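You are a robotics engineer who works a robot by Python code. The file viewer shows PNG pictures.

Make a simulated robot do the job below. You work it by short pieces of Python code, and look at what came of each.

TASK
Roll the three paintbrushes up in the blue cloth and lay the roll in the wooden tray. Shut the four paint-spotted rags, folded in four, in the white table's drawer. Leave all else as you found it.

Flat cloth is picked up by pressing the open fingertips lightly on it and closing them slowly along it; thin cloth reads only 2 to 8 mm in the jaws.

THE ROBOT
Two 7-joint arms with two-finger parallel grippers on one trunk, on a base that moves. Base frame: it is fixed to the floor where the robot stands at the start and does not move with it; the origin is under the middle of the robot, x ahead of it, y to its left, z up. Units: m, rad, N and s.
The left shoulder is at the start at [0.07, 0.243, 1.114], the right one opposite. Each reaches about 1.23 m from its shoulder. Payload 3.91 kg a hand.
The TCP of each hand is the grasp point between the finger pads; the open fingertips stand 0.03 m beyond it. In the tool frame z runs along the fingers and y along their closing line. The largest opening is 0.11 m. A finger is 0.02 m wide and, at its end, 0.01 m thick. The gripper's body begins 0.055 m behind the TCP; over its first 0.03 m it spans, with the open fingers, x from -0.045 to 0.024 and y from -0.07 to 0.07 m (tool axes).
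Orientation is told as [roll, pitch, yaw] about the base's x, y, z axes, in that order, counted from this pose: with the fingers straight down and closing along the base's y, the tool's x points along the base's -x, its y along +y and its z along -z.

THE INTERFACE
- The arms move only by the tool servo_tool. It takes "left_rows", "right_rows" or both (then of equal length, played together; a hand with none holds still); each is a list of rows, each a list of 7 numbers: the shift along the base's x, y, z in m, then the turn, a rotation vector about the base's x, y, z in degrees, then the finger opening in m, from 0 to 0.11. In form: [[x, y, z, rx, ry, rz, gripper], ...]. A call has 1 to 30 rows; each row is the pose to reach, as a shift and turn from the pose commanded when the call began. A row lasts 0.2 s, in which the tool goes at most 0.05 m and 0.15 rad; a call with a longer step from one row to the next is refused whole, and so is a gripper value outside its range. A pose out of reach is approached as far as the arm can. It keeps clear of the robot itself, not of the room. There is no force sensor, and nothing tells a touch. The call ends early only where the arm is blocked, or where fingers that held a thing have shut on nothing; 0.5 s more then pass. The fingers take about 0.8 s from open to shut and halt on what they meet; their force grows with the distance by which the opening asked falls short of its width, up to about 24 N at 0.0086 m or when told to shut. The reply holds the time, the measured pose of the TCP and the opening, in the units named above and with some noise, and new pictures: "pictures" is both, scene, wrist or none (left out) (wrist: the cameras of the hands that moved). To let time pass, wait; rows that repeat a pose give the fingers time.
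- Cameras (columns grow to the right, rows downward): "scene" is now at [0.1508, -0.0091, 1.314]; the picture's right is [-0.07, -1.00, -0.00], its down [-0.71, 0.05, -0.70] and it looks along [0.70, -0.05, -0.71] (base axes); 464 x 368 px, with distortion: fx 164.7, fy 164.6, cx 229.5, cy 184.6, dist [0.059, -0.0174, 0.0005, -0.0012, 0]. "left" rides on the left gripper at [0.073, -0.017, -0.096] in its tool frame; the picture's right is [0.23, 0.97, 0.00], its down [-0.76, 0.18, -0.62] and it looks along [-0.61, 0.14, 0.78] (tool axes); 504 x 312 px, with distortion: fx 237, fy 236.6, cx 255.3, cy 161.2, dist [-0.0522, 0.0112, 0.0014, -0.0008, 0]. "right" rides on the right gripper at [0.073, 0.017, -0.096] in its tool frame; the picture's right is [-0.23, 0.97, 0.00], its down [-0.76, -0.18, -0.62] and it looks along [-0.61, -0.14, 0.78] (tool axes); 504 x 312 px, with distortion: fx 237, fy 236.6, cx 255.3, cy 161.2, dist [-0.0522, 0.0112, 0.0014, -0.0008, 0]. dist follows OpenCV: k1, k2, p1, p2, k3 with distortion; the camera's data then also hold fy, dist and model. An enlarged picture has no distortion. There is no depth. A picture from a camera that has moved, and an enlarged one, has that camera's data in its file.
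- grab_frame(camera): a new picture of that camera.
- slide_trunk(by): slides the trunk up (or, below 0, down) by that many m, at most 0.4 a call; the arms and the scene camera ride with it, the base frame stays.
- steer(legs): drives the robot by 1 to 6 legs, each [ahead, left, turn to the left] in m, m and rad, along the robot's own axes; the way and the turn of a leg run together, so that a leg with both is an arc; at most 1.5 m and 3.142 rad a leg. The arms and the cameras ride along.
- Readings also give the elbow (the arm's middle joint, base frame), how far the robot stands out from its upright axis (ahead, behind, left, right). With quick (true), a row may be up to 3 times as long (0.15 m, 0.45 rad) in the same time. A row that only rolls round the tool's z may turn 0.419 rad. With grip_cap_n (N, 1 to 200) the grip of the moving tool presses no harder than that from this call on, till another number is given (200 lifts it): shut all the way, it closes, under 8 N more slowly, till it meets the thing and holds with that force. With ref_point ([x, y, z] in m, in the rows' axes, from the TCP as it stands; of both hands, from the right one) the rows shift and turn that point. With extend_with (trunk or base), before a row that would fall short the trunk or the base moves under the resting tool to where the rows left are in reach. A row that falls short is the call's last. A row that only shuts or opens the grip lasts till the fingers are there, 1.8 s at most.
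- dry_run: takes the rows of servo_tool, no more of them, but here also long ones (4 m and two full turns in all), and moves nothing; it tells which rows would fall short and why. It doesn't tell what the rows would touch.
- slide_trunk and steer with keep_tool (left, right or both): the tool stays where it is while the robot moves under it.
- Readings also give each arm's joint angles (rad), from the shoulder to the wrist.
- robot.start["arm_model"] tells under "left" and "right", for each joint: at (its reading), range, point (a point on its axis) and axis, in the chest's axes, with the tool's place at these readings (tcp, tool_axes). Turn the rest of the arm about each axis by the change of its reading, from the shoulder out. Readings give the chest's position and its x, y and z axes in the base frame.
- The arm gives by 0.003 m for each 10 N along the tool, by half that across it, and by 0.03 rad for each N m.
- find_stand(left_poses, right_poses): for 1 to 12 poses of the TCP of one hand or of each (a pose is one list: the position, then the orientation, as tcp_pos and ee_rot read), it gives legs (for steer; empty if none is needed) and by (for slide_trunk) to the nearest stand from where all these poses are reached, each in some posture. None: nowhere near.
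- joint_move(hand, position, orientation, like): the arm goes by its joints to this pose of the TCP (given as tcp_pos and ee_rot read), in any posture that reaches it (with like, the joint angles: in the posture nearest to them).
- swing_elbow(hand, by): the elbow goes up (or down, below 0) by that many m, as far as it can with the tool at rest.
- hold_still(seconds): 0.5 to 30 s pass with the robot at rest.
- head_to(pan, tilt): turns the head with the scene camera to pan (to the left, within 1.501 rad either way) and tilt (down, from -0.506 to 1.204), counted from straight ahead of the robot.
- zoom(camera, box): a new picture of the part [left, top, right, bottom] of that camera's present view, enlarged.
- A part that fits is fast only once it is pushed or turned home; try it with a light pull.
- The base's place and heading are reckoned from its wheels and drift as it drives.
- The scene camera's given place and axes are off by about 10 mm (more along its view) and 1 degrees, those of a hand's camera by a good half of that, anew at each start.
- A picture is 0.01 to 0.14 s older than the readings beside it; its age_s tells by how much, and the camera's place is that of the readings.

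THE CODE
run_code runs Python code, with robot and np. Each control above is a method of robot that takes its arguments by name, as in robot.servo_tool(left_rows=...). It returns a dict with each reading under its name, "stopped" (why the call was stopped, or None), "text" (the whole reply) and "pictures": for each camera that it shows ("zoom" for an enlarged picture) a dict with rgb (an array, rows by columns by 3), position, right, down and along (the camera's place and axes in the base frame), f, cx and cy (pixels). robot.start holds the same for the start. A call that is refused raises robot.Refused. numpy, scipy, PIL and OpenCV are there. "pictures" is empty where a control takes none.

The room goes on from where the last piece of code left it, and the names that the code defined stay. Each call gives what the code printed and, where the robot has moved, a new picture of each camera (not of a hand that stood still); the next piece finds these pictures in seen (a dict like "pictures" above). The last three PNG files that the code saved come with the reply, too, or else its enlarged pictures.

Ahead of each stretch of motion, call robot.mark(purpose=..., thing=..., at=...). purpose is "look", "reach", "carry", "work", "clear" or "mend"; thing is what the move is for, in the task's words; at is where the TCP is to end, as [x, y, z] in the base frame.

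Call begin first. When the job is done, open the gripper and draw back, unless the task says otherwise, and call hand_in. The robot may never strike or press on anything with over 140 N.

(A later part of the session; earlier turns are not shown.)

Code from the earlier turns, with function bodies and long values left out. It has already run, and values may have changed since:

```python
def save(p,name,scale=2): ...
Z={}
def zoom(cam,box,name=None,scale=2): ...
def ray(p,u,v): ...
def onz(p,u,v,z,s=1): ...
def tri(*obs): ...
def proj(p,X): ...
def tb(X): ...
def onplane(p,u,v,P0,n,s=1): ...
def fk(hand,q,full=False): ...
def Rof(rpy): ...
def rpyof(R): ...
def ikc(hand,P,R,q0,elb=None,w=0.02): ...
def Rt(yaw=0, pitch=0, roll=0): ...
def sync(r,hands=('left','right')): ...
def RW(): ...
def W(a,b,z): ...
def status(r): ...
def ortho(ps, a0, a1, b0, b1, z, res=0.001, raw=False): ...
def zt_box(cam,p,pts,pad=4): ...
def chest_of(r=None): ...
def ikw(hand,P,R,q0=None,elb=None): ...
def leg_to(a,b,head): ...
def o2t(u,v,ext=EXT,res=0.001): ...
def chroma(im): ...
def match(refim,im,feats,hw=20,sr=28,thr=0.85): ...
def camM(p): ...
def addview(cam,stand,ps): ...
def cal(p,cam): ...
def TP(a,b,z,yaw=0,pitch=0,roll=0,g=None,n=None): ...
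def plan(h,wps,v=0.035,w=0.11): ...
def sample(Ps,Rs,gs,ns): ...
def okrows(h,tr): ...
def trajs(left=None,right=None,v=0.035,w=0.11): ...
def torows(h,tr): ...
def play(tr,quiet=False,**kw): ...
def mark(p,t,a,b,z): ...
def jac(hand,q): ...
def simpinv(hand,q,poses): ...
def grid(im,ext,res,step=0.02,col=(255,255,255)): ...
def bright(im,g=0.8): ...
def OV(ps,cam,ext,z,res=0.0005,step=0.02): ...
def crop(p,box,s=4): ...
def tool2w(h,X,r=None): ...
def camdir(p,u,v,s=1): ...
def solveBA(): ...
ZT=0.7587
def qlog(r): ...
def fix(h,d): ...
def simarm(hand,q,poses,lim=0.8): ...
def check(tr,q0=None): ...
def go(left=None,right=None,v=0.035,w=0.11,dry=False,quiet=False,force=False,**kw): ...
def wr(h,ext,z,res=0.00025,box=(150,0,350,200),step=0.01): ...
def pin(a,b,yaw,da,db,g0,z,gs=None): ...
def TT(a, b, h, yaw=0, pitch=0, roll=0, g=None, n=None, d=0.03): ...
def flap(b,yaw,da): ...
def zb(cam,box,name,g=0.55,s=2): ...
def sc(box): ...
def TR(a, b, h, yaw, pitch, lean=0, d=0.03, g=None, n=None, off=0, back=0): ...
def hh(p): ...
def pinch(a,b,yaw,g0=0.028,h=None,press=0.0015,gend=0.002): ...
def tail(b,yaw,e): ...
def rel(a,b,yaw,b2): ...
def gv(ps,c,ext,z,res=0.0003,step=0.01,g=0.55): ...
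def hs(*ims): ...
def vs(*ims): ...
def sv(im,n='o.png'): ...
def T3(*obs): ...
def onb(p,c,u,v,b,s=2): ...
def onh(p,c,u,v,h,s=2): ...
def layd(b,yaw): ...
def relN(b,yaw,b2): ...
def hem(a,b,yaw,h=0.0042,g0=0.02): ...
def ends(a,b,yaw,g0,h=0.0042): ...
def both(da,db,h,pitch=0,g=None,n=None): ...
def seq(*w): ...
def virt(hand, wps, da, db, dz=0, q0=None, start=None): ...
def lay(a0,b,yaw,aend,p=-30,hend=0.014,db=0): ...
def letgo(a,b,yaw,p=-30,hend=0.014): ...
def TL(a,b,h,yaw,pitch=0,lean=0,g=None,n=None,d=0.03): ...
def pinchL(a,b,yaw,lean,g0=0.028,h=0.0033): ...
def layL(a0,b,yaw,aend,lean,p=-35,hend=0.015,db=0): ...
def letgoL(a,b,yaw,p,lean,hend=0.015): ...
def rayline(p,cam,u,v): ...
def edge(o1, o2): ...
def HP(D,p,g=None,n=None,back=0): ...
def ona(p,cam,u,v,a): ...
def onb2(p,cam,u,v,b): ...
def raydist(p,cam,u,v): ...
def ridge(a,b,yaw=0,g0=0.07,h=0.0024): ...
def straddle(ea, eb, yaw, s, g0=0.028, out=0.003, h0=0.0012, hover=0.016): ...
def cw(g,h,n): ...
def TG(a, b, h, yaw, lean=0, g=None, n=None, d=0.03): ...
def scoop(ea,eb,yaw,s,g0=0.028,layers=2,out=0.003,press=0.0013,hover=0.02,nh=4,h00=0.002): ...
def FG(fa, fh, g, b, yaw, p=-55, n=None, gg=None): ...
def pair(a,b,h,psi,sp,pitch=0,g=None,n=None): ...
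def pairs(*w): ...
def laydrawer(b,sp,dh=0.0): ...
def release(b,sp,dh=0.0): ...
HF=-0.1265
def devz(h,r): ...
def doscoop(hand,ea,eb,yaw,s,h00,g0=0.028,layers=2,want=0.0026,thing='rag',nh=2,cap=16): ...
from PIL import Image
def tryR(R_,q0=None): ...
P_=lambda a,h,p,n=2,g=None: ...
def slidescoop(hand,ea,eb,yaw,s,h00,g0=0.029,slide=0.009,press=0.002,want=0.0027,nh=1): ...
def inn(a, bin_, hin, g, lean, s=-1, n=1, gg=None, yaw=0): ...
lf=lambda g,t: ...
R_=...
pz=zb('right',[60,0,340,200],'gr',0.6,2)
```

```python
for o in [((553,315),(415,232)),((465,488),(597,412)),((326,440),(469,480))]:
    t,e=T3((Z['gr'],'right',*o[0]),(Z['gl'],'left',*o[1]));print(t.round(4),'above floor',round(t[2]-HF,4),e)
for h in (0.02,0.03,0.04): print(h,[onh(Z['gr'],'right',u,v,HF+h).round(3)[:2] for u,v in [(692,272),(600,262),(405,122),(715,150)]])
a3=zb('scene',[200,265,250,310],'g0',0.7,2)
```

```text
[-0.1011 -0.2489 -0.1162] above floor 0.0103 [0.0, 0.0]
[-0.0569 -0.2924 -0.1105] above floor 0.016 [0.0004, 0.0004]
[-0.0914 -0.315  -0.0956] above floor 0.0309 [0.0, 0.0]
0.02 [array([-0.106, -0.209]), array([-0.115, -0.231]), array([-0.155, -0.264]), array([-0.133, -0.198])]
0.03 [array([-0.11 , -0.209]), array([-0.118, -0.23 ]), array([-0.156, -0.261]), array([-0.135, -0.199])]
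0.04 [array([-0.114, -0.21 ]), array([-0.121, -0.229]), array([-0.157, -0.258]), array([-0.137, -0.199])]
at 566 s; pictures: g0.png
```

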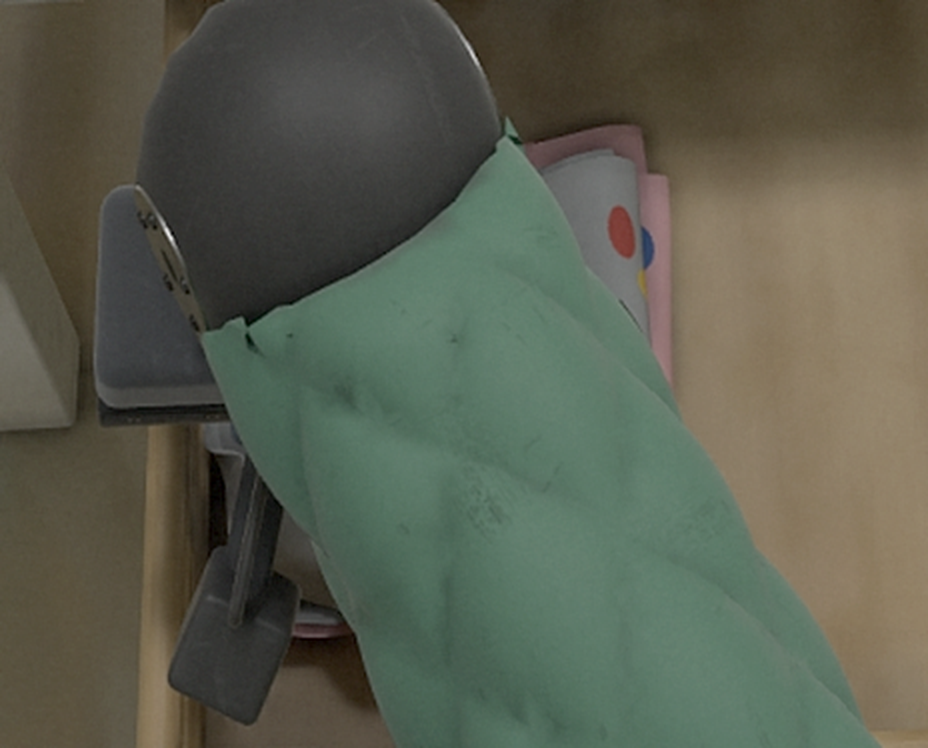

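```python
mark('mend','gray rag',-0.15,-0.222,ZT+HF+0.06)
R_=[TG(-0.088,-0.222,HF+0.04,0,-6,g=0.012,n=2),TG(-0.092,-0.222,HF+0.018,0,-6,g=0.012,n=2),TG(-0.122,-0.222,HF+0.018,0,-6,n=2),TG(-0.15,-0.22,HF+0.023,0,-6,n=2),TG(-0.152,-0.226,HF+0.07,0,-4,g=0.022,n=2),TT(-0.12,-0.29,-0.005,5,-4,g=0.026,n=3)]
r=go(None,R_,pictures='wrist')
a1=zb('left',[0,0,160,130],'gl',0.6,1)
a3=zb('scene',[200,260,260,315],'g0',0.7,2)
```

```text
pred right 13 rows; elbow b min -0.553 z min 0.95 end [-0.56 -0.55  0.97] q [-0.34  0.1  -0.55  2.01 -0.13 -1.6   0.46] err 0.0000 margin 0.39
t 568.8 stopped None
left tb [ 0.1075 -0.2001  0.9025] dev [ 0.6 -0.1 -1. ] rdev [-0.  -0.  -0.1] g 0.0244 elb [0.02 0.24 1.32] q [ 1.24  0.6  -1.98  1.94  0.93 -1.14 -0.01]
right tb [-0.121  -0.2901  0.7833] dev [ 1.1 -0.1 -0.3] rdev [-0.1  0.2 -0. ] g 0.025 elb [-0.56 -0.56  0.96] q [-0.34  0.1  -0.56  2.01 -0.13 -1.61  0.46]
chest [0.2343, -0.168, 1.4828] out [0.64, 0.27, 0.61, 0.36]
at 569 s; pictures: scene, right, gl.png, g0.png
```

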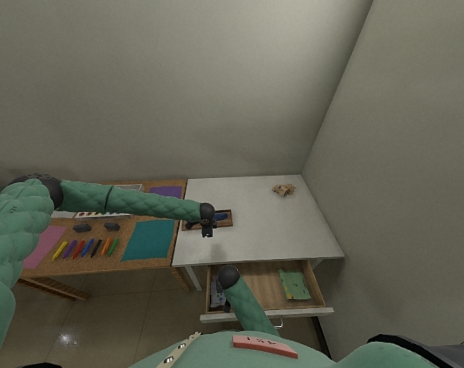

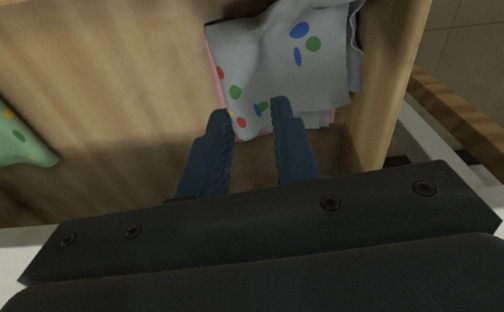

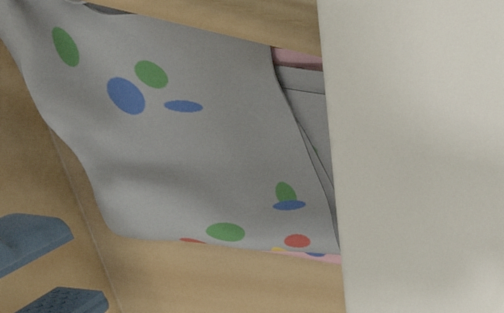

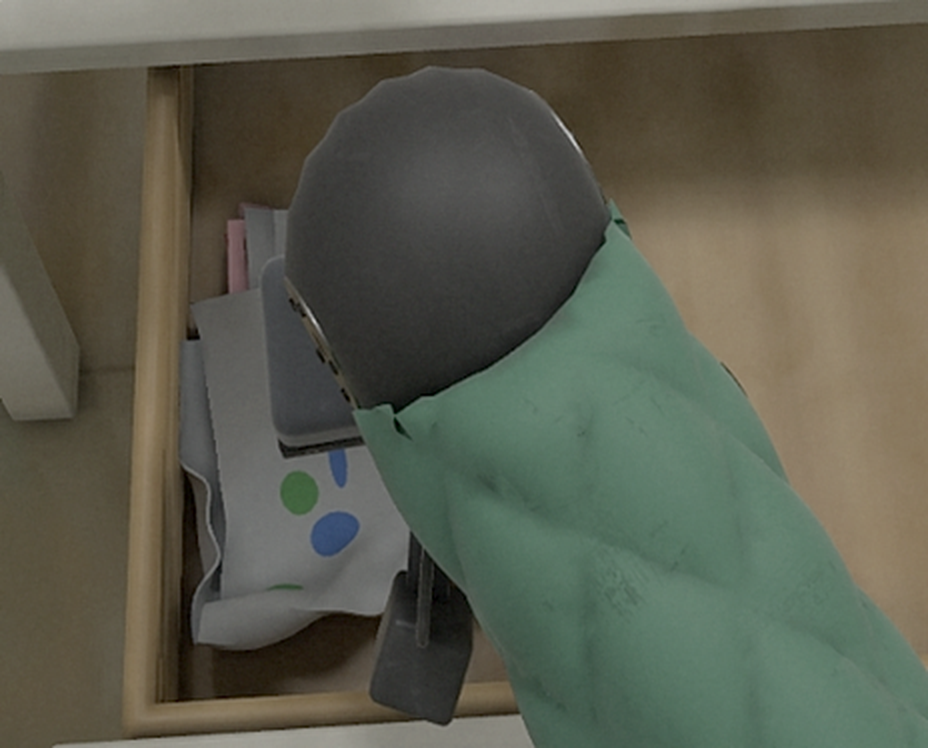

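```python
pz=zb('right',[190,0,390,150],'gr',0.6,2)
e=(-0.20,0.0,-0.36,-0.17)
sv(hs(gv([pz],'right',e,ZT+HF+0.012,0.0003,0.01,0.6),gv([Z['g0']],'scene',e,ZT+HF+0.012,0.0003,0.01,0.7)),'o.png')
```

```text
at 569 s; pictures: gr.png, o.png
```

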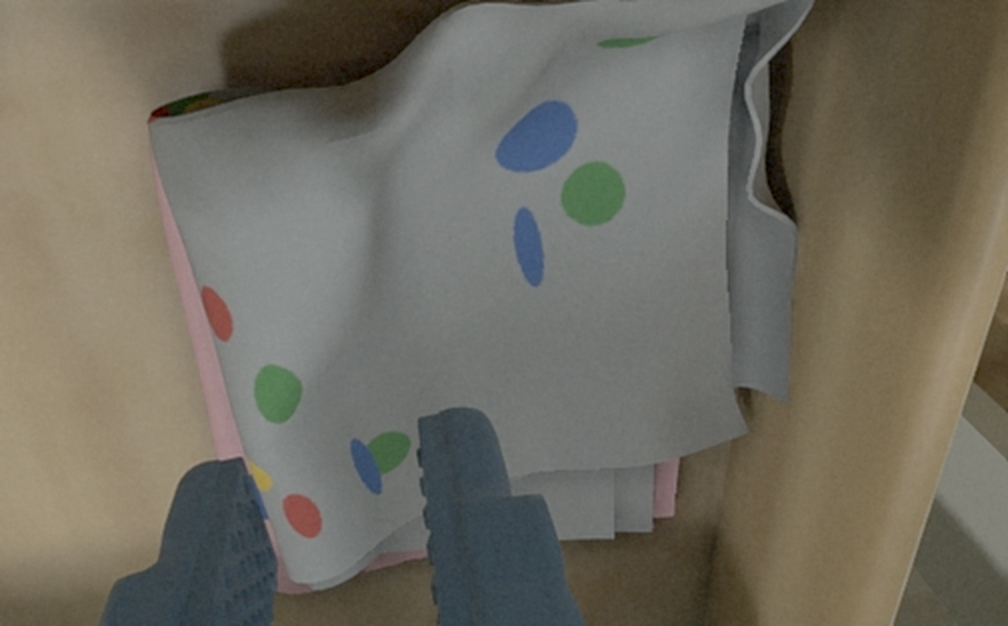

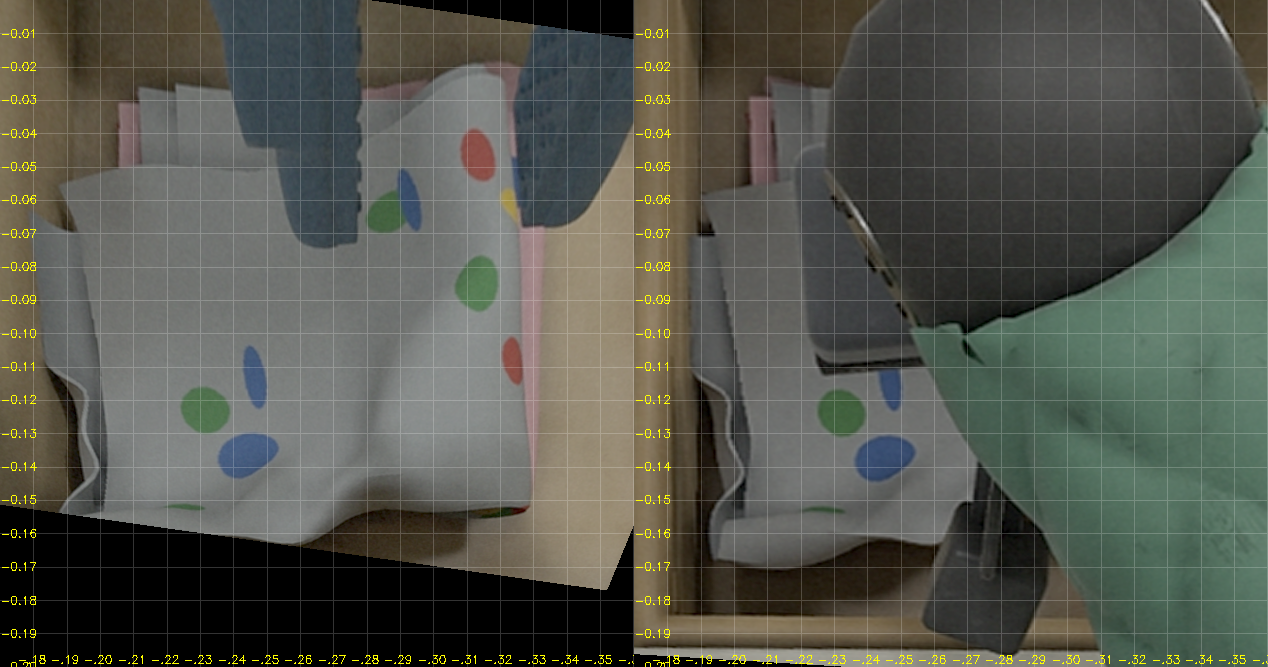

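```python
mark('mend','gray rag',-0.07,-0.258,ZT+HF+0.04)
r=go(None,[TG(-0.098,-0.24,HF+0.05,0,0,g=0.022,n=4),TG(-0.094,-0.232,HF+0.02,0,0,n=2),TG(-0.094,-0.232,HF+0.0085,0,0,n=2)],quiet=True)
d=devz('right',r);print('touch',d)
hp=HF+0.0085+float(np.clip(d-0.0017,-0.002,0.002))
r=go(None,[TG(-0.082,-0.245,hp,0,0,n=2),TG(-0.069,-0.258,hp,0,0,n=2),TG(-0.069,-0.258,hp+0.012,0,0,n=1),TG(-0.078,-0.258,HF+0.065,0,0,n=2)],pictures='wrist')
pz=zb('right',[130,0,390,180],'gr',0.6,2)
sv(gv([pz],'right',e,ZT+HF+0.011,0.0003,0.01,0.6),'o.png');a1=zb('left',[0,0,160,130],'gl',0.6,1)
```

```text
pred right 8 rows; elbow b min -0.537 z min 0.95 end [-0.51 -0.49  0.95] q [-0.25 -0.01 -0.54  1.67 -0.14 -1.46  0.54] err 0.0000 margin 0.39
touch 0.0004999999999999449
 pred right 7 rows; elbow b min -0.503 z min 0.95 end [-0.51 -0.5   0.95] q [-0.25  0.01 -0.52  1.8  -0.11 -1.57  0.51] err 0.0000 margin 0.39
t 572.4 stopped None
left tb [ 0.1071 -0.1996  0.9027] dev [ 0.2  0.4 -0.8] rdev [-0.  -0.1 -0.1] g 0.0244 elb [0.02 0.24 1.32] q [ 1.24  0.6  -1.98  1.94  0.93 -1.14 -0.01]
right tb [-0.0772 -0.2581  0.7272] dev [ 0.8 -0.1 -0. ] rdev [-0.1  0.1  0.2] g 0.022 elb [-0.52 -0.51  0.95] q [-0.26  0.01 -0.52  1.81 -0.12 -1.58  0.5 ]
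chest [0.2333, -0.1667, 1.4827] out [0.64, 0.27, 0.61, 0.32]
at 572 s; pictures: scene, right, gr.png, o.png, gl.png
```

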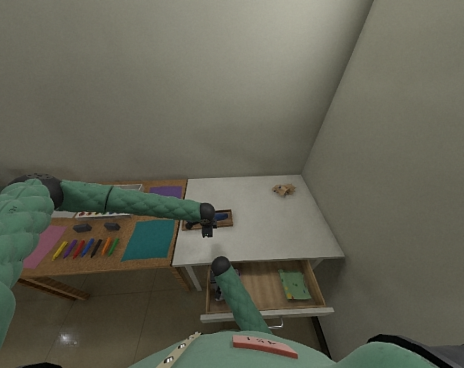

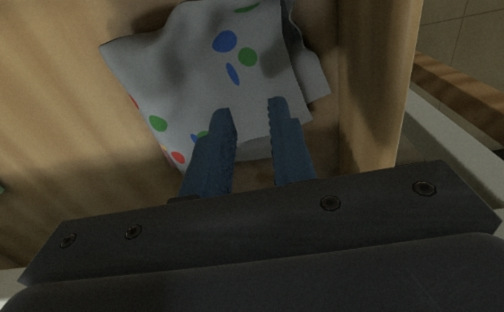

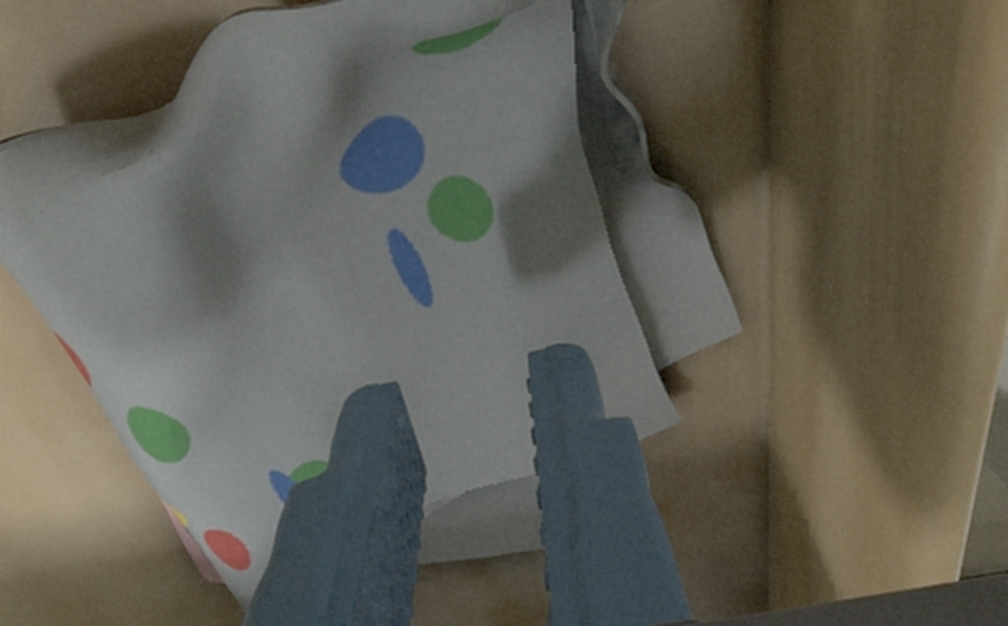

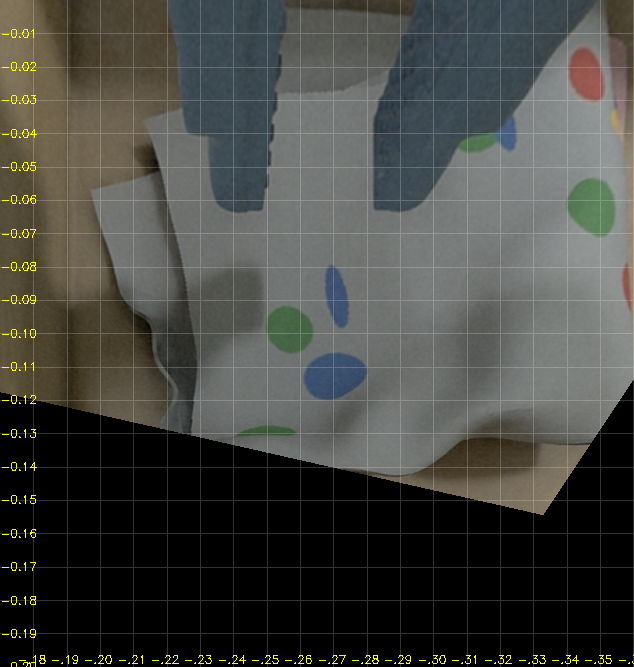

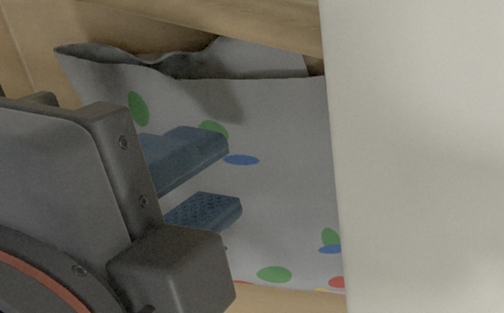

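```python
pz=zb('right',[240,0,340,110],'gr2',0.55,2);a1=zb('left',[5,0,125,60],'gl2',0.55,2)
```

```text
at 572 s; pictures: gr2.png, gl2.png
```

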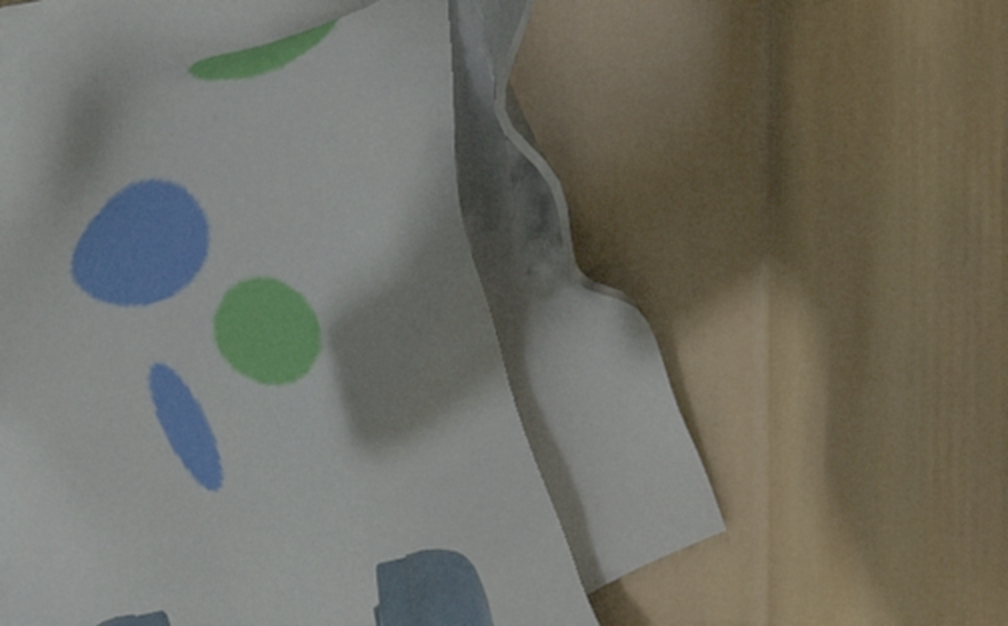

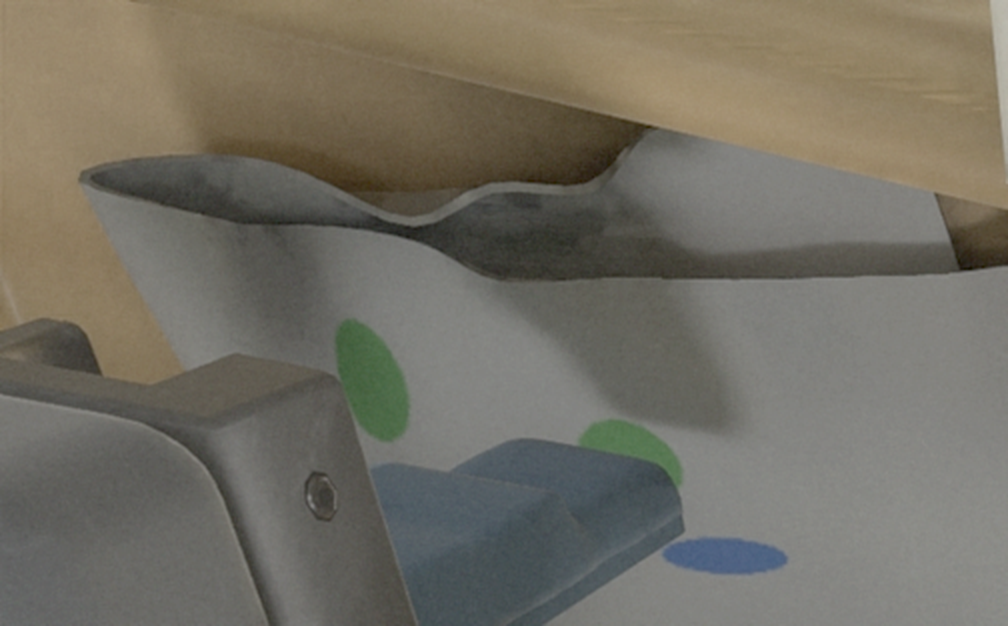

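```python
for o in [((499,105),(415,222)),((555,182),(495,187)),((580,275),(595,185)),((635,303),(645,133)),((185,427),(725,556)),((265,50),(372,380))]:
    t,e_=T3((Z['gr2'],'right',*o[0]),(Z['gl2'],'left',*o[1]));print(t.round(4),'above floor',round(t[2]-HF,4),e_)
# outer layer's edge
for uv in [(455,150),(480,285),(520,410),(590,590)]:
    print([ (round(h,3),onh(Z['gr2'],'right',*uv,HF+h).round(4)[:2]) for h in (0.008,0.014)])
for uv in [(490,277),(700,278),(900,275)]:
    print([ (round(h,3),onh(Z['gl2'],'left',*uv,HF+h).round(4)[:2]) for h in (0.008,0.014)])
```

```text
[-0.1189 -0.2238 -0.1077] above floor 0.0188 [0.0004, 0.0004]
[-0.1086 -0.2175 -0.1122] above floor 0.0143 [0.0003, 0.0003]
[-0.0962 -0.215  -0.1161] above floor 0.0104 [0.0003, 0.0003]
[-0.0897 -0.2071 -0.1211] above floor 0.0054 [0.0002, 0.0002]
[-0.0885 -0.2714 -0.117 ] above floor 0.0095 [0.0001, 0.0001]
[-0.1304 -0.2489 -0.1061] above floor 0.0204 [0.0001, 0.0001]
[(0.008, array([-0.1139, -0.2284])), (0.014, array([-0.1149, -0.2288]))]
[(0.008, array([-0.0975, -0.2276])), (0.014, array([-0.099, -0.228]))]
[(0.008, array([-0.0799, -0.2243])), (0.014, array([-0.0819, -0.2248]))]
[(0.008, array([-0.0501, -0.217 ])), (0.014, array([-0.0531, -0.2177]))]
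[(0.008, array([-0.116 , -0.2331])), (0.014, array([-0.1127, -0.2313]))]
[(0.008, array([-0.0845, -0.2264])), (0.014, array([-0.0817, -0.2247]))]
[(0.008, array([-0.0538, -0.2192])), (0.014, array([-0.0516, -0.2177]))]
at 572 s; pictures: none, as the robot has not moved
```

```python
a_=-0.103;bi=-0.243;hi=HF+0.0082
mark('mend','gray rag',a_,-0.242,ZT+HF+0.039)
lf=lambda g,t:-min(10,np.degrees(np.arcsin(t/(g+0.007))))
r=go(None,[inn(a_,bi,HF+0.028,0.032,0,s=1,n=3),inn(a_,bi,hi,0.032,lf(0.032,0.0012),s=1,n=3)],quiet=True);d=devz('right',r);print('touch',d)
R_=[inn(a_,bi,hi,g,lf(g,t),s=1,n=1) for g,t in ((0.025,0.0015),(0.018,0.0015),(0.011,0.0012))]+[inn(a_,bi,hi+0.001,0.005,lf(0.005,0.0008),s=1,n=2,gg=0.0)]
r=go(None,R_,quiet=True);print(r['right_grip_width'])
r=go(None,[TG(-0.098,-0.25,HF+0.05,0,2,n=3)],pictures='wrist')
pz=zb('right',[130,0,390,180],'gr',0.6,2);a1=zb('left',[0,0,160,130],'gl',0.6,2)
```

```text
pred right 6 rows; elbow b min -0.495 z min 0.95 end [-0.52 -0.48  0.95] q [-0.26 -0.03 -0.55  1.66 -0.18 -1.47  0.56] err 0.0000 margin 0.38
touch 0.0008218968539430715
 pred right 5 rows; elbow b min -0.492 z min 0.95 end [-0.52 -0.49  0.95] q [-0.26 -0.01 -0.56  1.67 -0.2  -1.49  0.57] err 0.0000 margin 0.38
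0.0028
 pred right 3 rows; elbow b min -0.500 z min 0.95 end [-0.52 -0.5   0.95] q [-0.27  0.   -0.54  1.77 -0.16 -1.56  0.54] err 0.0000 margin 0.40
t 576.7 stopped None
left tb [ 0.1073 -0.1996  0.9026] dev [ 0.5  0.4 -0.9] rdev [-0.  -0.  -0.1] g 0.0244 elb [0.02 0.24 1.32] q [ 1.24  0.6  -1.98  1.94  0.93 -1.14 -0.01]
right tb [-0.0965 -0.2492  0.7122] dev [ 1.5 -0.2  0. ] rdev [-0.1  0.1 -0. ] g 0.0028 elb [-0.53 -0.5   0.95] q [-0.27  0.   -0.55  1.78 -0.17 -1.56  0.54]
chest [0.2336, -0.1665, 1.4831] out [0.64, 0.27, 0.61, 0.32]
at 577 s; pictures: scene, right, gr.png, gl.png
```

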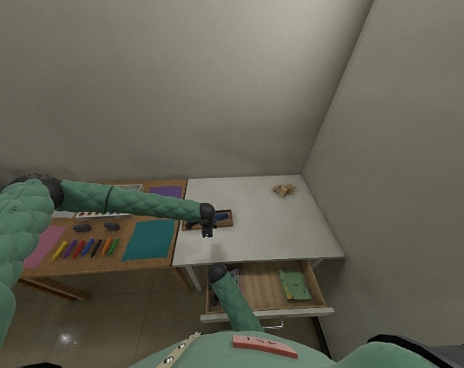

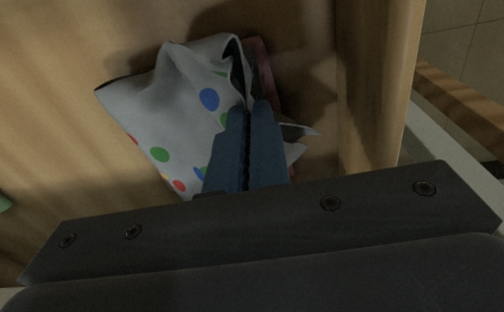

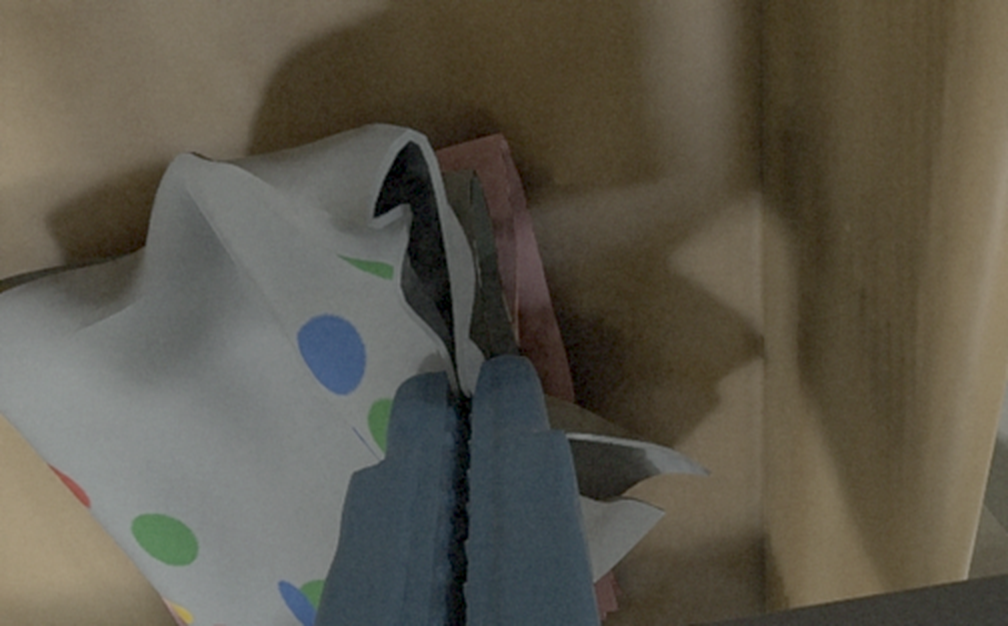

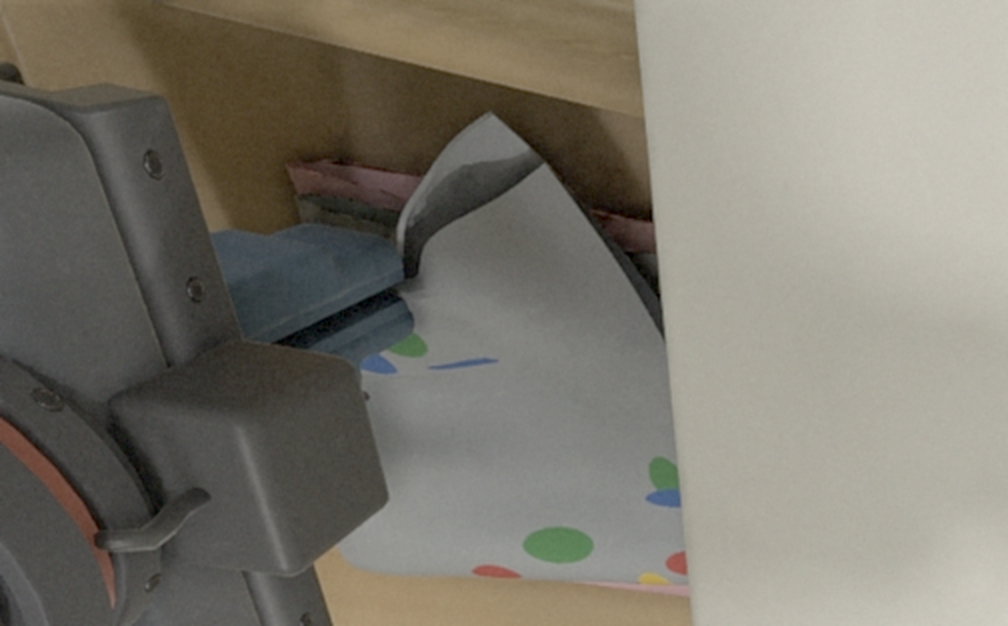

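```python
mark('mend','gray rag',-0.077,-0.257,ZT+HF+0.062)
R_=[TG(-0.09,-0.285,HF+0.083,-2,1,n=2),TG(-0.078,-0.328,HF+0.099,-5,0,n=3),TG(-0.075,-0.307,HF+0.088,-6,3,n=2),TG(-0.076,-0.275,HF+0.058,-6,6,n=2),TG(-0.077,-0.257,HF+0.033,-6,7,n=2)]
r=go(None,R_,pictures='wrist')
pz=zb('right',[60,0,360,200],'gr',0.6,2)
e=(-0.17,0.02,-0.40,-0.20)
sv(gv([pz],'right',e,ZT+HF+0.009,0.0003,0.01,0.6),'o.png');a1=zb('left',[0,0,160,130],'gl',0.6,1)
```

```text
pred right 11 rows; elbow b min -0.534 z min 0.95 end [-0.5  -0.48  0.95] q [-0.23 -0.03 -0.52  1.69 -0.24 -1.58  0.62] err 0.0000 margin 0.36
t 579.5 stopped None
left tb [ 0.1073 -0.1997  0.9026] dev [ 0.4  0.3 -0.9] rdev [-0.  -0.  -0.1] g 0.0244 elb [0.02 0.24 1.32] q [ 1.24  0.6  -1.98  1.94  0.93 -1.14 -0.01]
right tb [-0.0763 -0.253   0.6947] dev [ 0.3  0.4 -0.3] rdev [ 0.  -0.   0.1] g 0.0028 elb [-0.51 -0.48  0.95] q [-0.24 -0.03 -0.53  1.7  -0.24 -1.58  0.63]
chest [0.2338, -0.1661, 1.4825] out [0.64, 0.27, 0.61, 0.32]
at 579 s; pictures: scene, right, gr.png, o.png, gl.png
```

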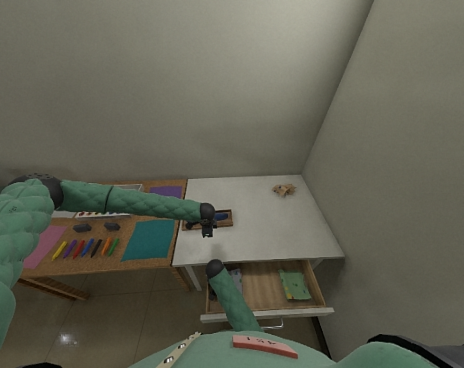

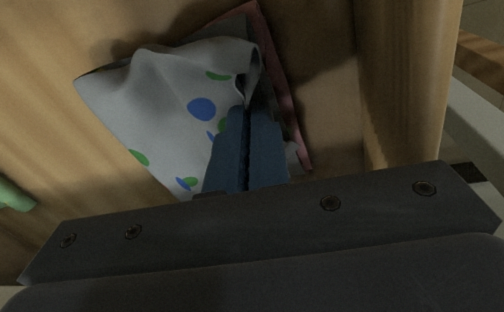

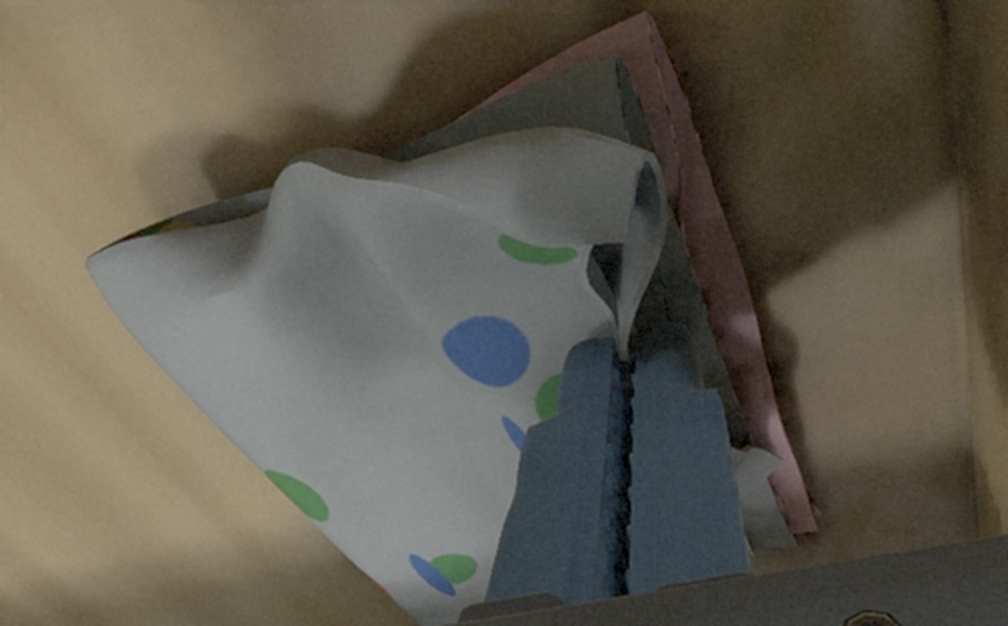

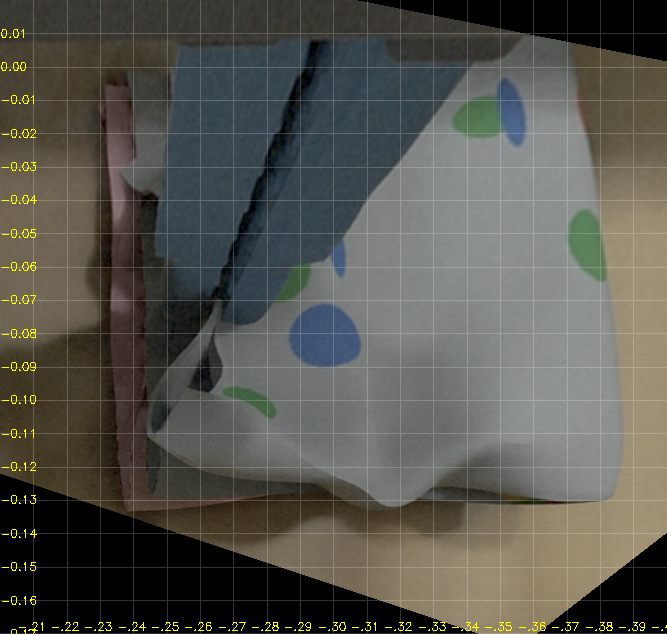

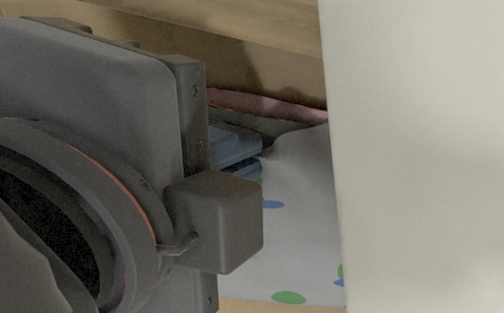

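```python
mark('clear','gray rag',-0.06,-0.30,ZT+0.04)
R_=[TG(-0.077,-0.257,HF+0.03,-6,7,g=0.014,n=1),TG(-0.077,-0.255,HF+0.032,-6,6,g=0.018,n=1),TG(-0.078,-0.254,HF+0.075,-5,3,g=0.02,n=2),TT(-0.07,-0.30,0.01,0,-8,g=0.026,n=3),TT(0.03,-0.46,0.06,0,-15,g=0.03,n=5)]
r=go(None,R_,pictures='wrist')
zb('scene',[200,255,270,315],'g0',0.7,1)
p=zb('scene',[262,172,308,208],'t0',0.8,2)
sv(gv([p],'scene',(0.40,0.62,-0.88,-0.62),ZT+0.01,0.0003,0.01,0.8),'o.png')
```

```text
pred right 13 rows; elbow b min -0.638 z min 0.95 end [-0.49 -0.64  0.96] q [-0.22  0.25 -0.29  2.07  0.08 -1.54  0.37] err 0.0000 margin 0.37
t 582.7 stopped None
left tb [ 0.107  -0.2001  0.9028] dev [ 0.2 -0.1 -0.7] rdev [-0.  -0.1 -0.1] g 0.0244 elb [0.02 0.24 1.32] q [ 1.24  0.6  -1.98  1.94  0.93 -1.14 -0.01]
right tb [ 0.0232 -0.4605  0.8479] dev [ 1.  -0.5  0.2] rdev [-0.1 -0.   0.1] g 0.0298 elb [-0.49 -0.64  0.96] q [-0.22  0.24 -0.29  2.08  0.07 -1.54  0.37]
chest [0.235, -0.1682, 1.4824] out [0.64, 0.27, 0.61, 0.44]
at 583 s; pictures: scene, right, g0.png, t0.png, o.png
```

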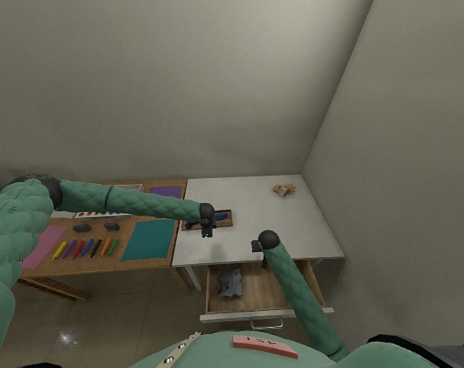

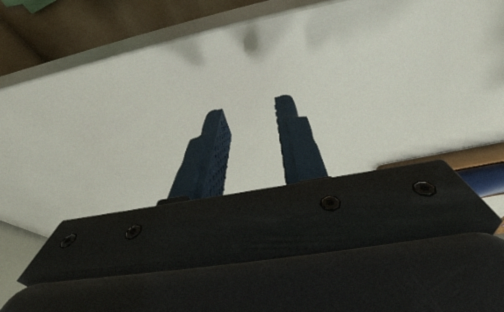

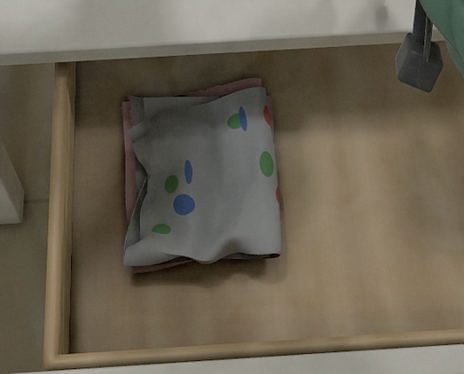

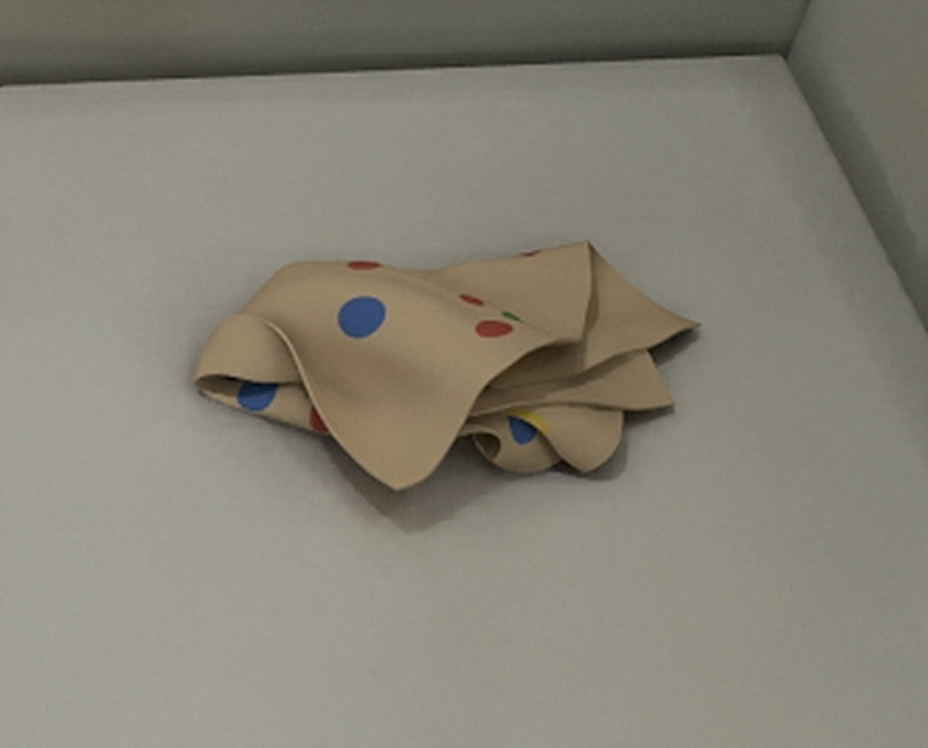

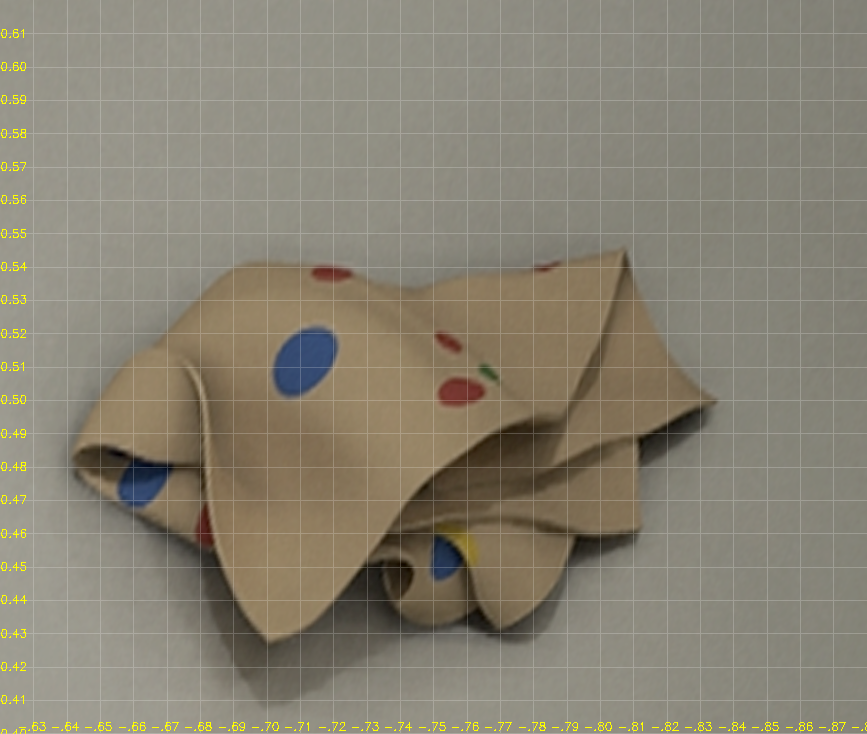

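```python
mark('reach','tan rag',0.42,-0.70,ZT+0.10)
r=go(None,[TT(0.25,-0.60,0.085,0,-14,g=0.05,n=7),TT(0.415,-0.698,0.075,0,-12,g=0.055,n=6)],pictures='wrist')
pz=zb('right',[130,20,390,200],'tr',0.6,2)
```

```text
pred right 13 rows; elbow b min -0.689 z min 0.96 end [-0.13 -0.69  1.05] q [ 0.5   0.33 -0.16  1.16  0.37 -1.43  0.01] err 0.0000 margin 0.43
t 586.8 stopped None
left tb [ 0.1073 -0.2011  0.9027] dev [ 0.4 -1.1 -0.8] rdev [ 0.1 -0.1 -0.1] g 0.0244 elb [0.02 0.24 1.32] q [ 1.24  0.6  -1.98  1.95  0.93 -1.15 -0.  ]
right tb [ 0.4097 -0.6979  0.8628] dev [ 0.9  0.1 -0.2] rdev [ 0.2 -0.1 -0.2] g 0.056 elb [-0.14 -0.69  1.05] q [ 0.48  0.34 -0.15  1.2   0.37 -1.44  0.02]
chest [0.2397, -0.1679, 1.4824] out [0.92, 0.27, 0.61, 0.5]
at 587 s; pictures: scene, right, tr.png
```

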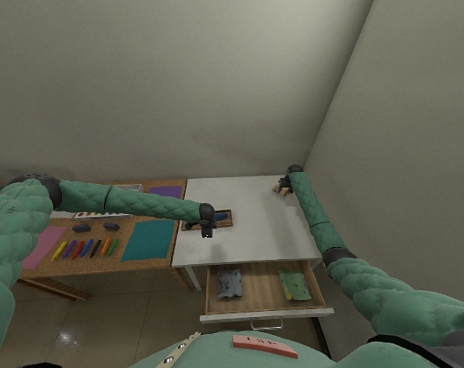

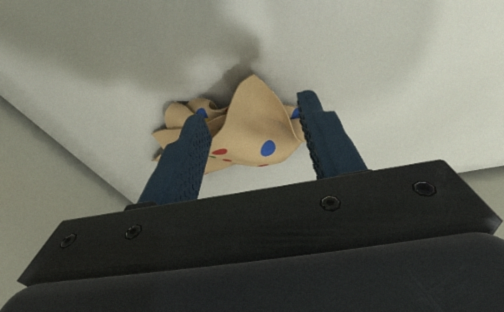

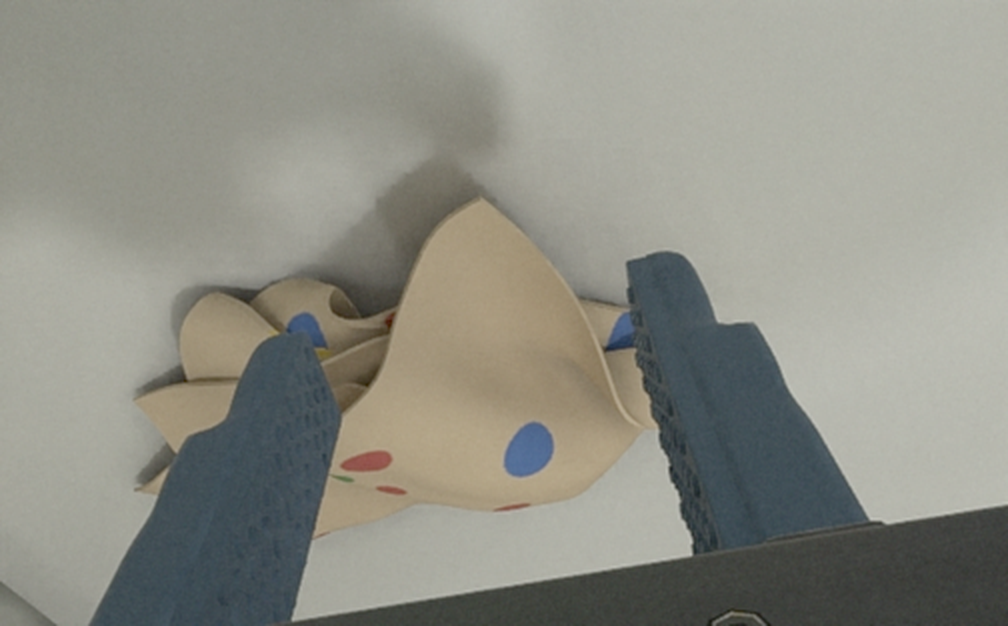

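```python
for nm,o in [('A',((398,489),(481,197))),('B',((700,324),(134,489))),('blue',((362,316),(528,449))),('red',((493,328),(366,461))),('fold',((673,408),(134,398))),('C',((584,471),(215,293)))]:
    t,e_=T3((Z['t0'],'scene',*o[0]),(Z['tr'],'right',*o[1]));print(nm,t.round(4),e_)
sv(gv([Z['tr']],'right',(0.38,0.56,-0.80,-0.63),ZT+0.028,0.0003,0.01,0.6),'o.png')
```

```text
A [ 0.4161 -0.6944  0.0249] [0.0006, 0.0006]
B [ 0.5066 -0.8395  0.0026] [0.0001, 0.0001]
blue [ 0.4837 -0.6974  0.0405] [0.0, 0.0]
red [ 0.4654 -0.737   0.0508] [0.0, 0.0]
fold [ 0.4712 -0.8189 -0.0026] [0.0007, 0.0007]
C [ 0.4411 -0.7753 -0.0011] [0.0001, 0.0001]
at 587 s; pictures: o.png
```

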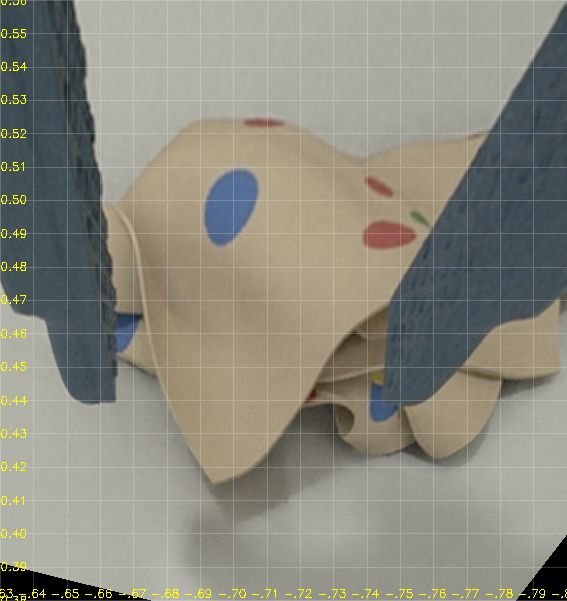

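```python
mark('reach','tan rag',0.425,-0.698,ZT+0.044)
r=go(None,[TT(0.426,-0.698,0.045,0,-12,g=0.046,n=2),TT(0.431,-0.698,0.014,0,-12,g=0.044,n=2),TT(0.431,-0.698,0.014,0,-12,g=0.02,n=1),TT(0.431,-0.698,0.014,0,-12,g=0.0,n=1),TT(0.431,-0.698,0.014,0,-12,g=0.0,n=1)],quiet=True,grip_cap_n=16)
print(r['right_grip_width'])
assert r['right_grip_width']>0.001
mark('carry','tan rag',0.13,-0.42,ZT+0.05)
r=go(None,[TT(0.40,-0.675,0.06,-8,-14,n=3),TT(0.33,-0.605,0.085,-22,-18,n=4),TT(0.22,-0.495,0.08,-35,-18,n=5)],pictures='wrist')
p=zb('scene',[235,172,308,232],'t0',0.8,2)
```

```text
pred right 7 rows; elbow b min -0.686 z min 1.05 end [-0.11 -0.67  1.06] q [ 0.54  0.3  -0.17  0.99  0.35 -1.29 -0.03] err 0.0000 margin 0.61
0.002
 pred right 12 rows; elbow b min -0.675 z min 0.95 end [-0.33 -0.55  0.95] q [ 0.06  0.07 -0.1   1.79  0.04 -1.54  0.73] err 0.0000 margin 0.47
t 594.2 stopped None
left tb [ 0.1073 -0.1996  0.9026] dev [ 0.5  0.4 -0.9] rdev [-0.  -0.  -0.1] g 0.0244 elb [0.02 0.24 1.32] q [ 1.24  0.6  -1.98  1.95  0.93 -1.14 -0.01]
right tb [ 0.2116 -0.4945  0.8675] dev [0.8 0.5 0.3] rdev [-0.  -0.1  0.3] g 0.002 elb [-0.34 -0.55  0.95] q [ 0.06  0.07 -0.1   1.8   0.04 -1.54  0.72]
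chest [0.2365, -0.1668, 1.4824] out [0.73, 0.27, 0.61, 0.34]
at 594 s; pictures: scene, right, t0.png
```

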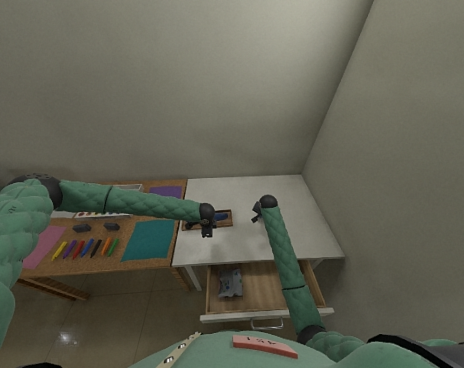

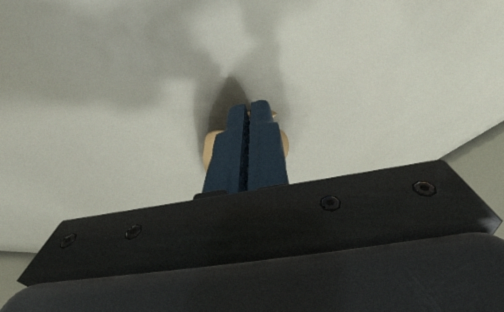

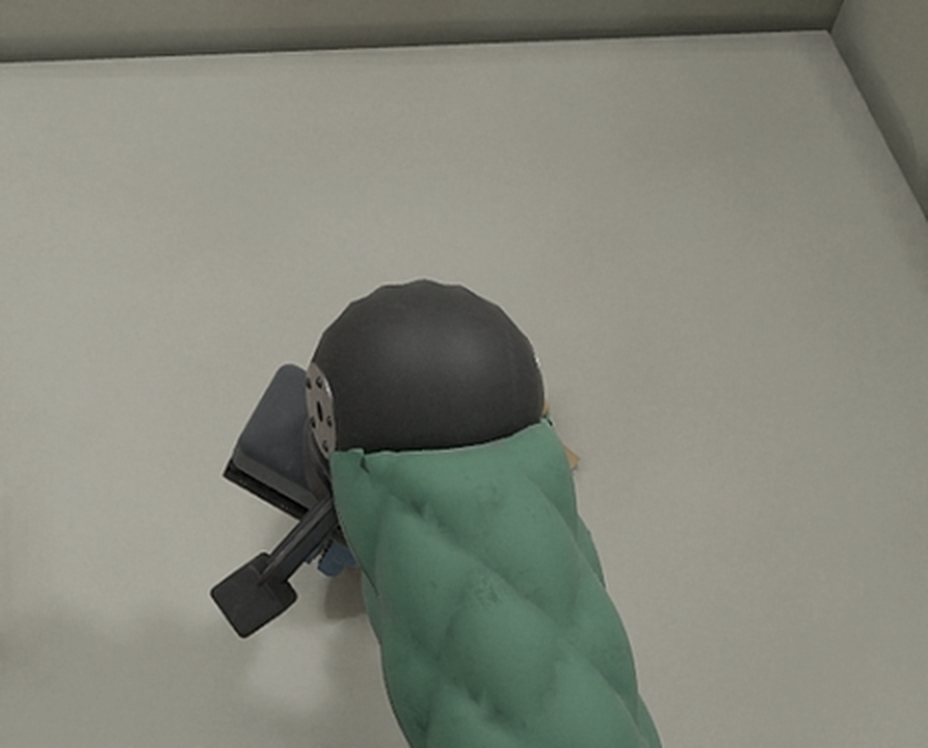

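```python
r_=robot.grab_frame(camera='left');Image.fromarray(r_['pictures']['left']['rgb']).resize((1008,624)).save('l0.png')
pz=zb('right',[170,70,330,200],'tr',0.6,2)
```

```text
at 594 s; pictures: l0.png, tr.png
```

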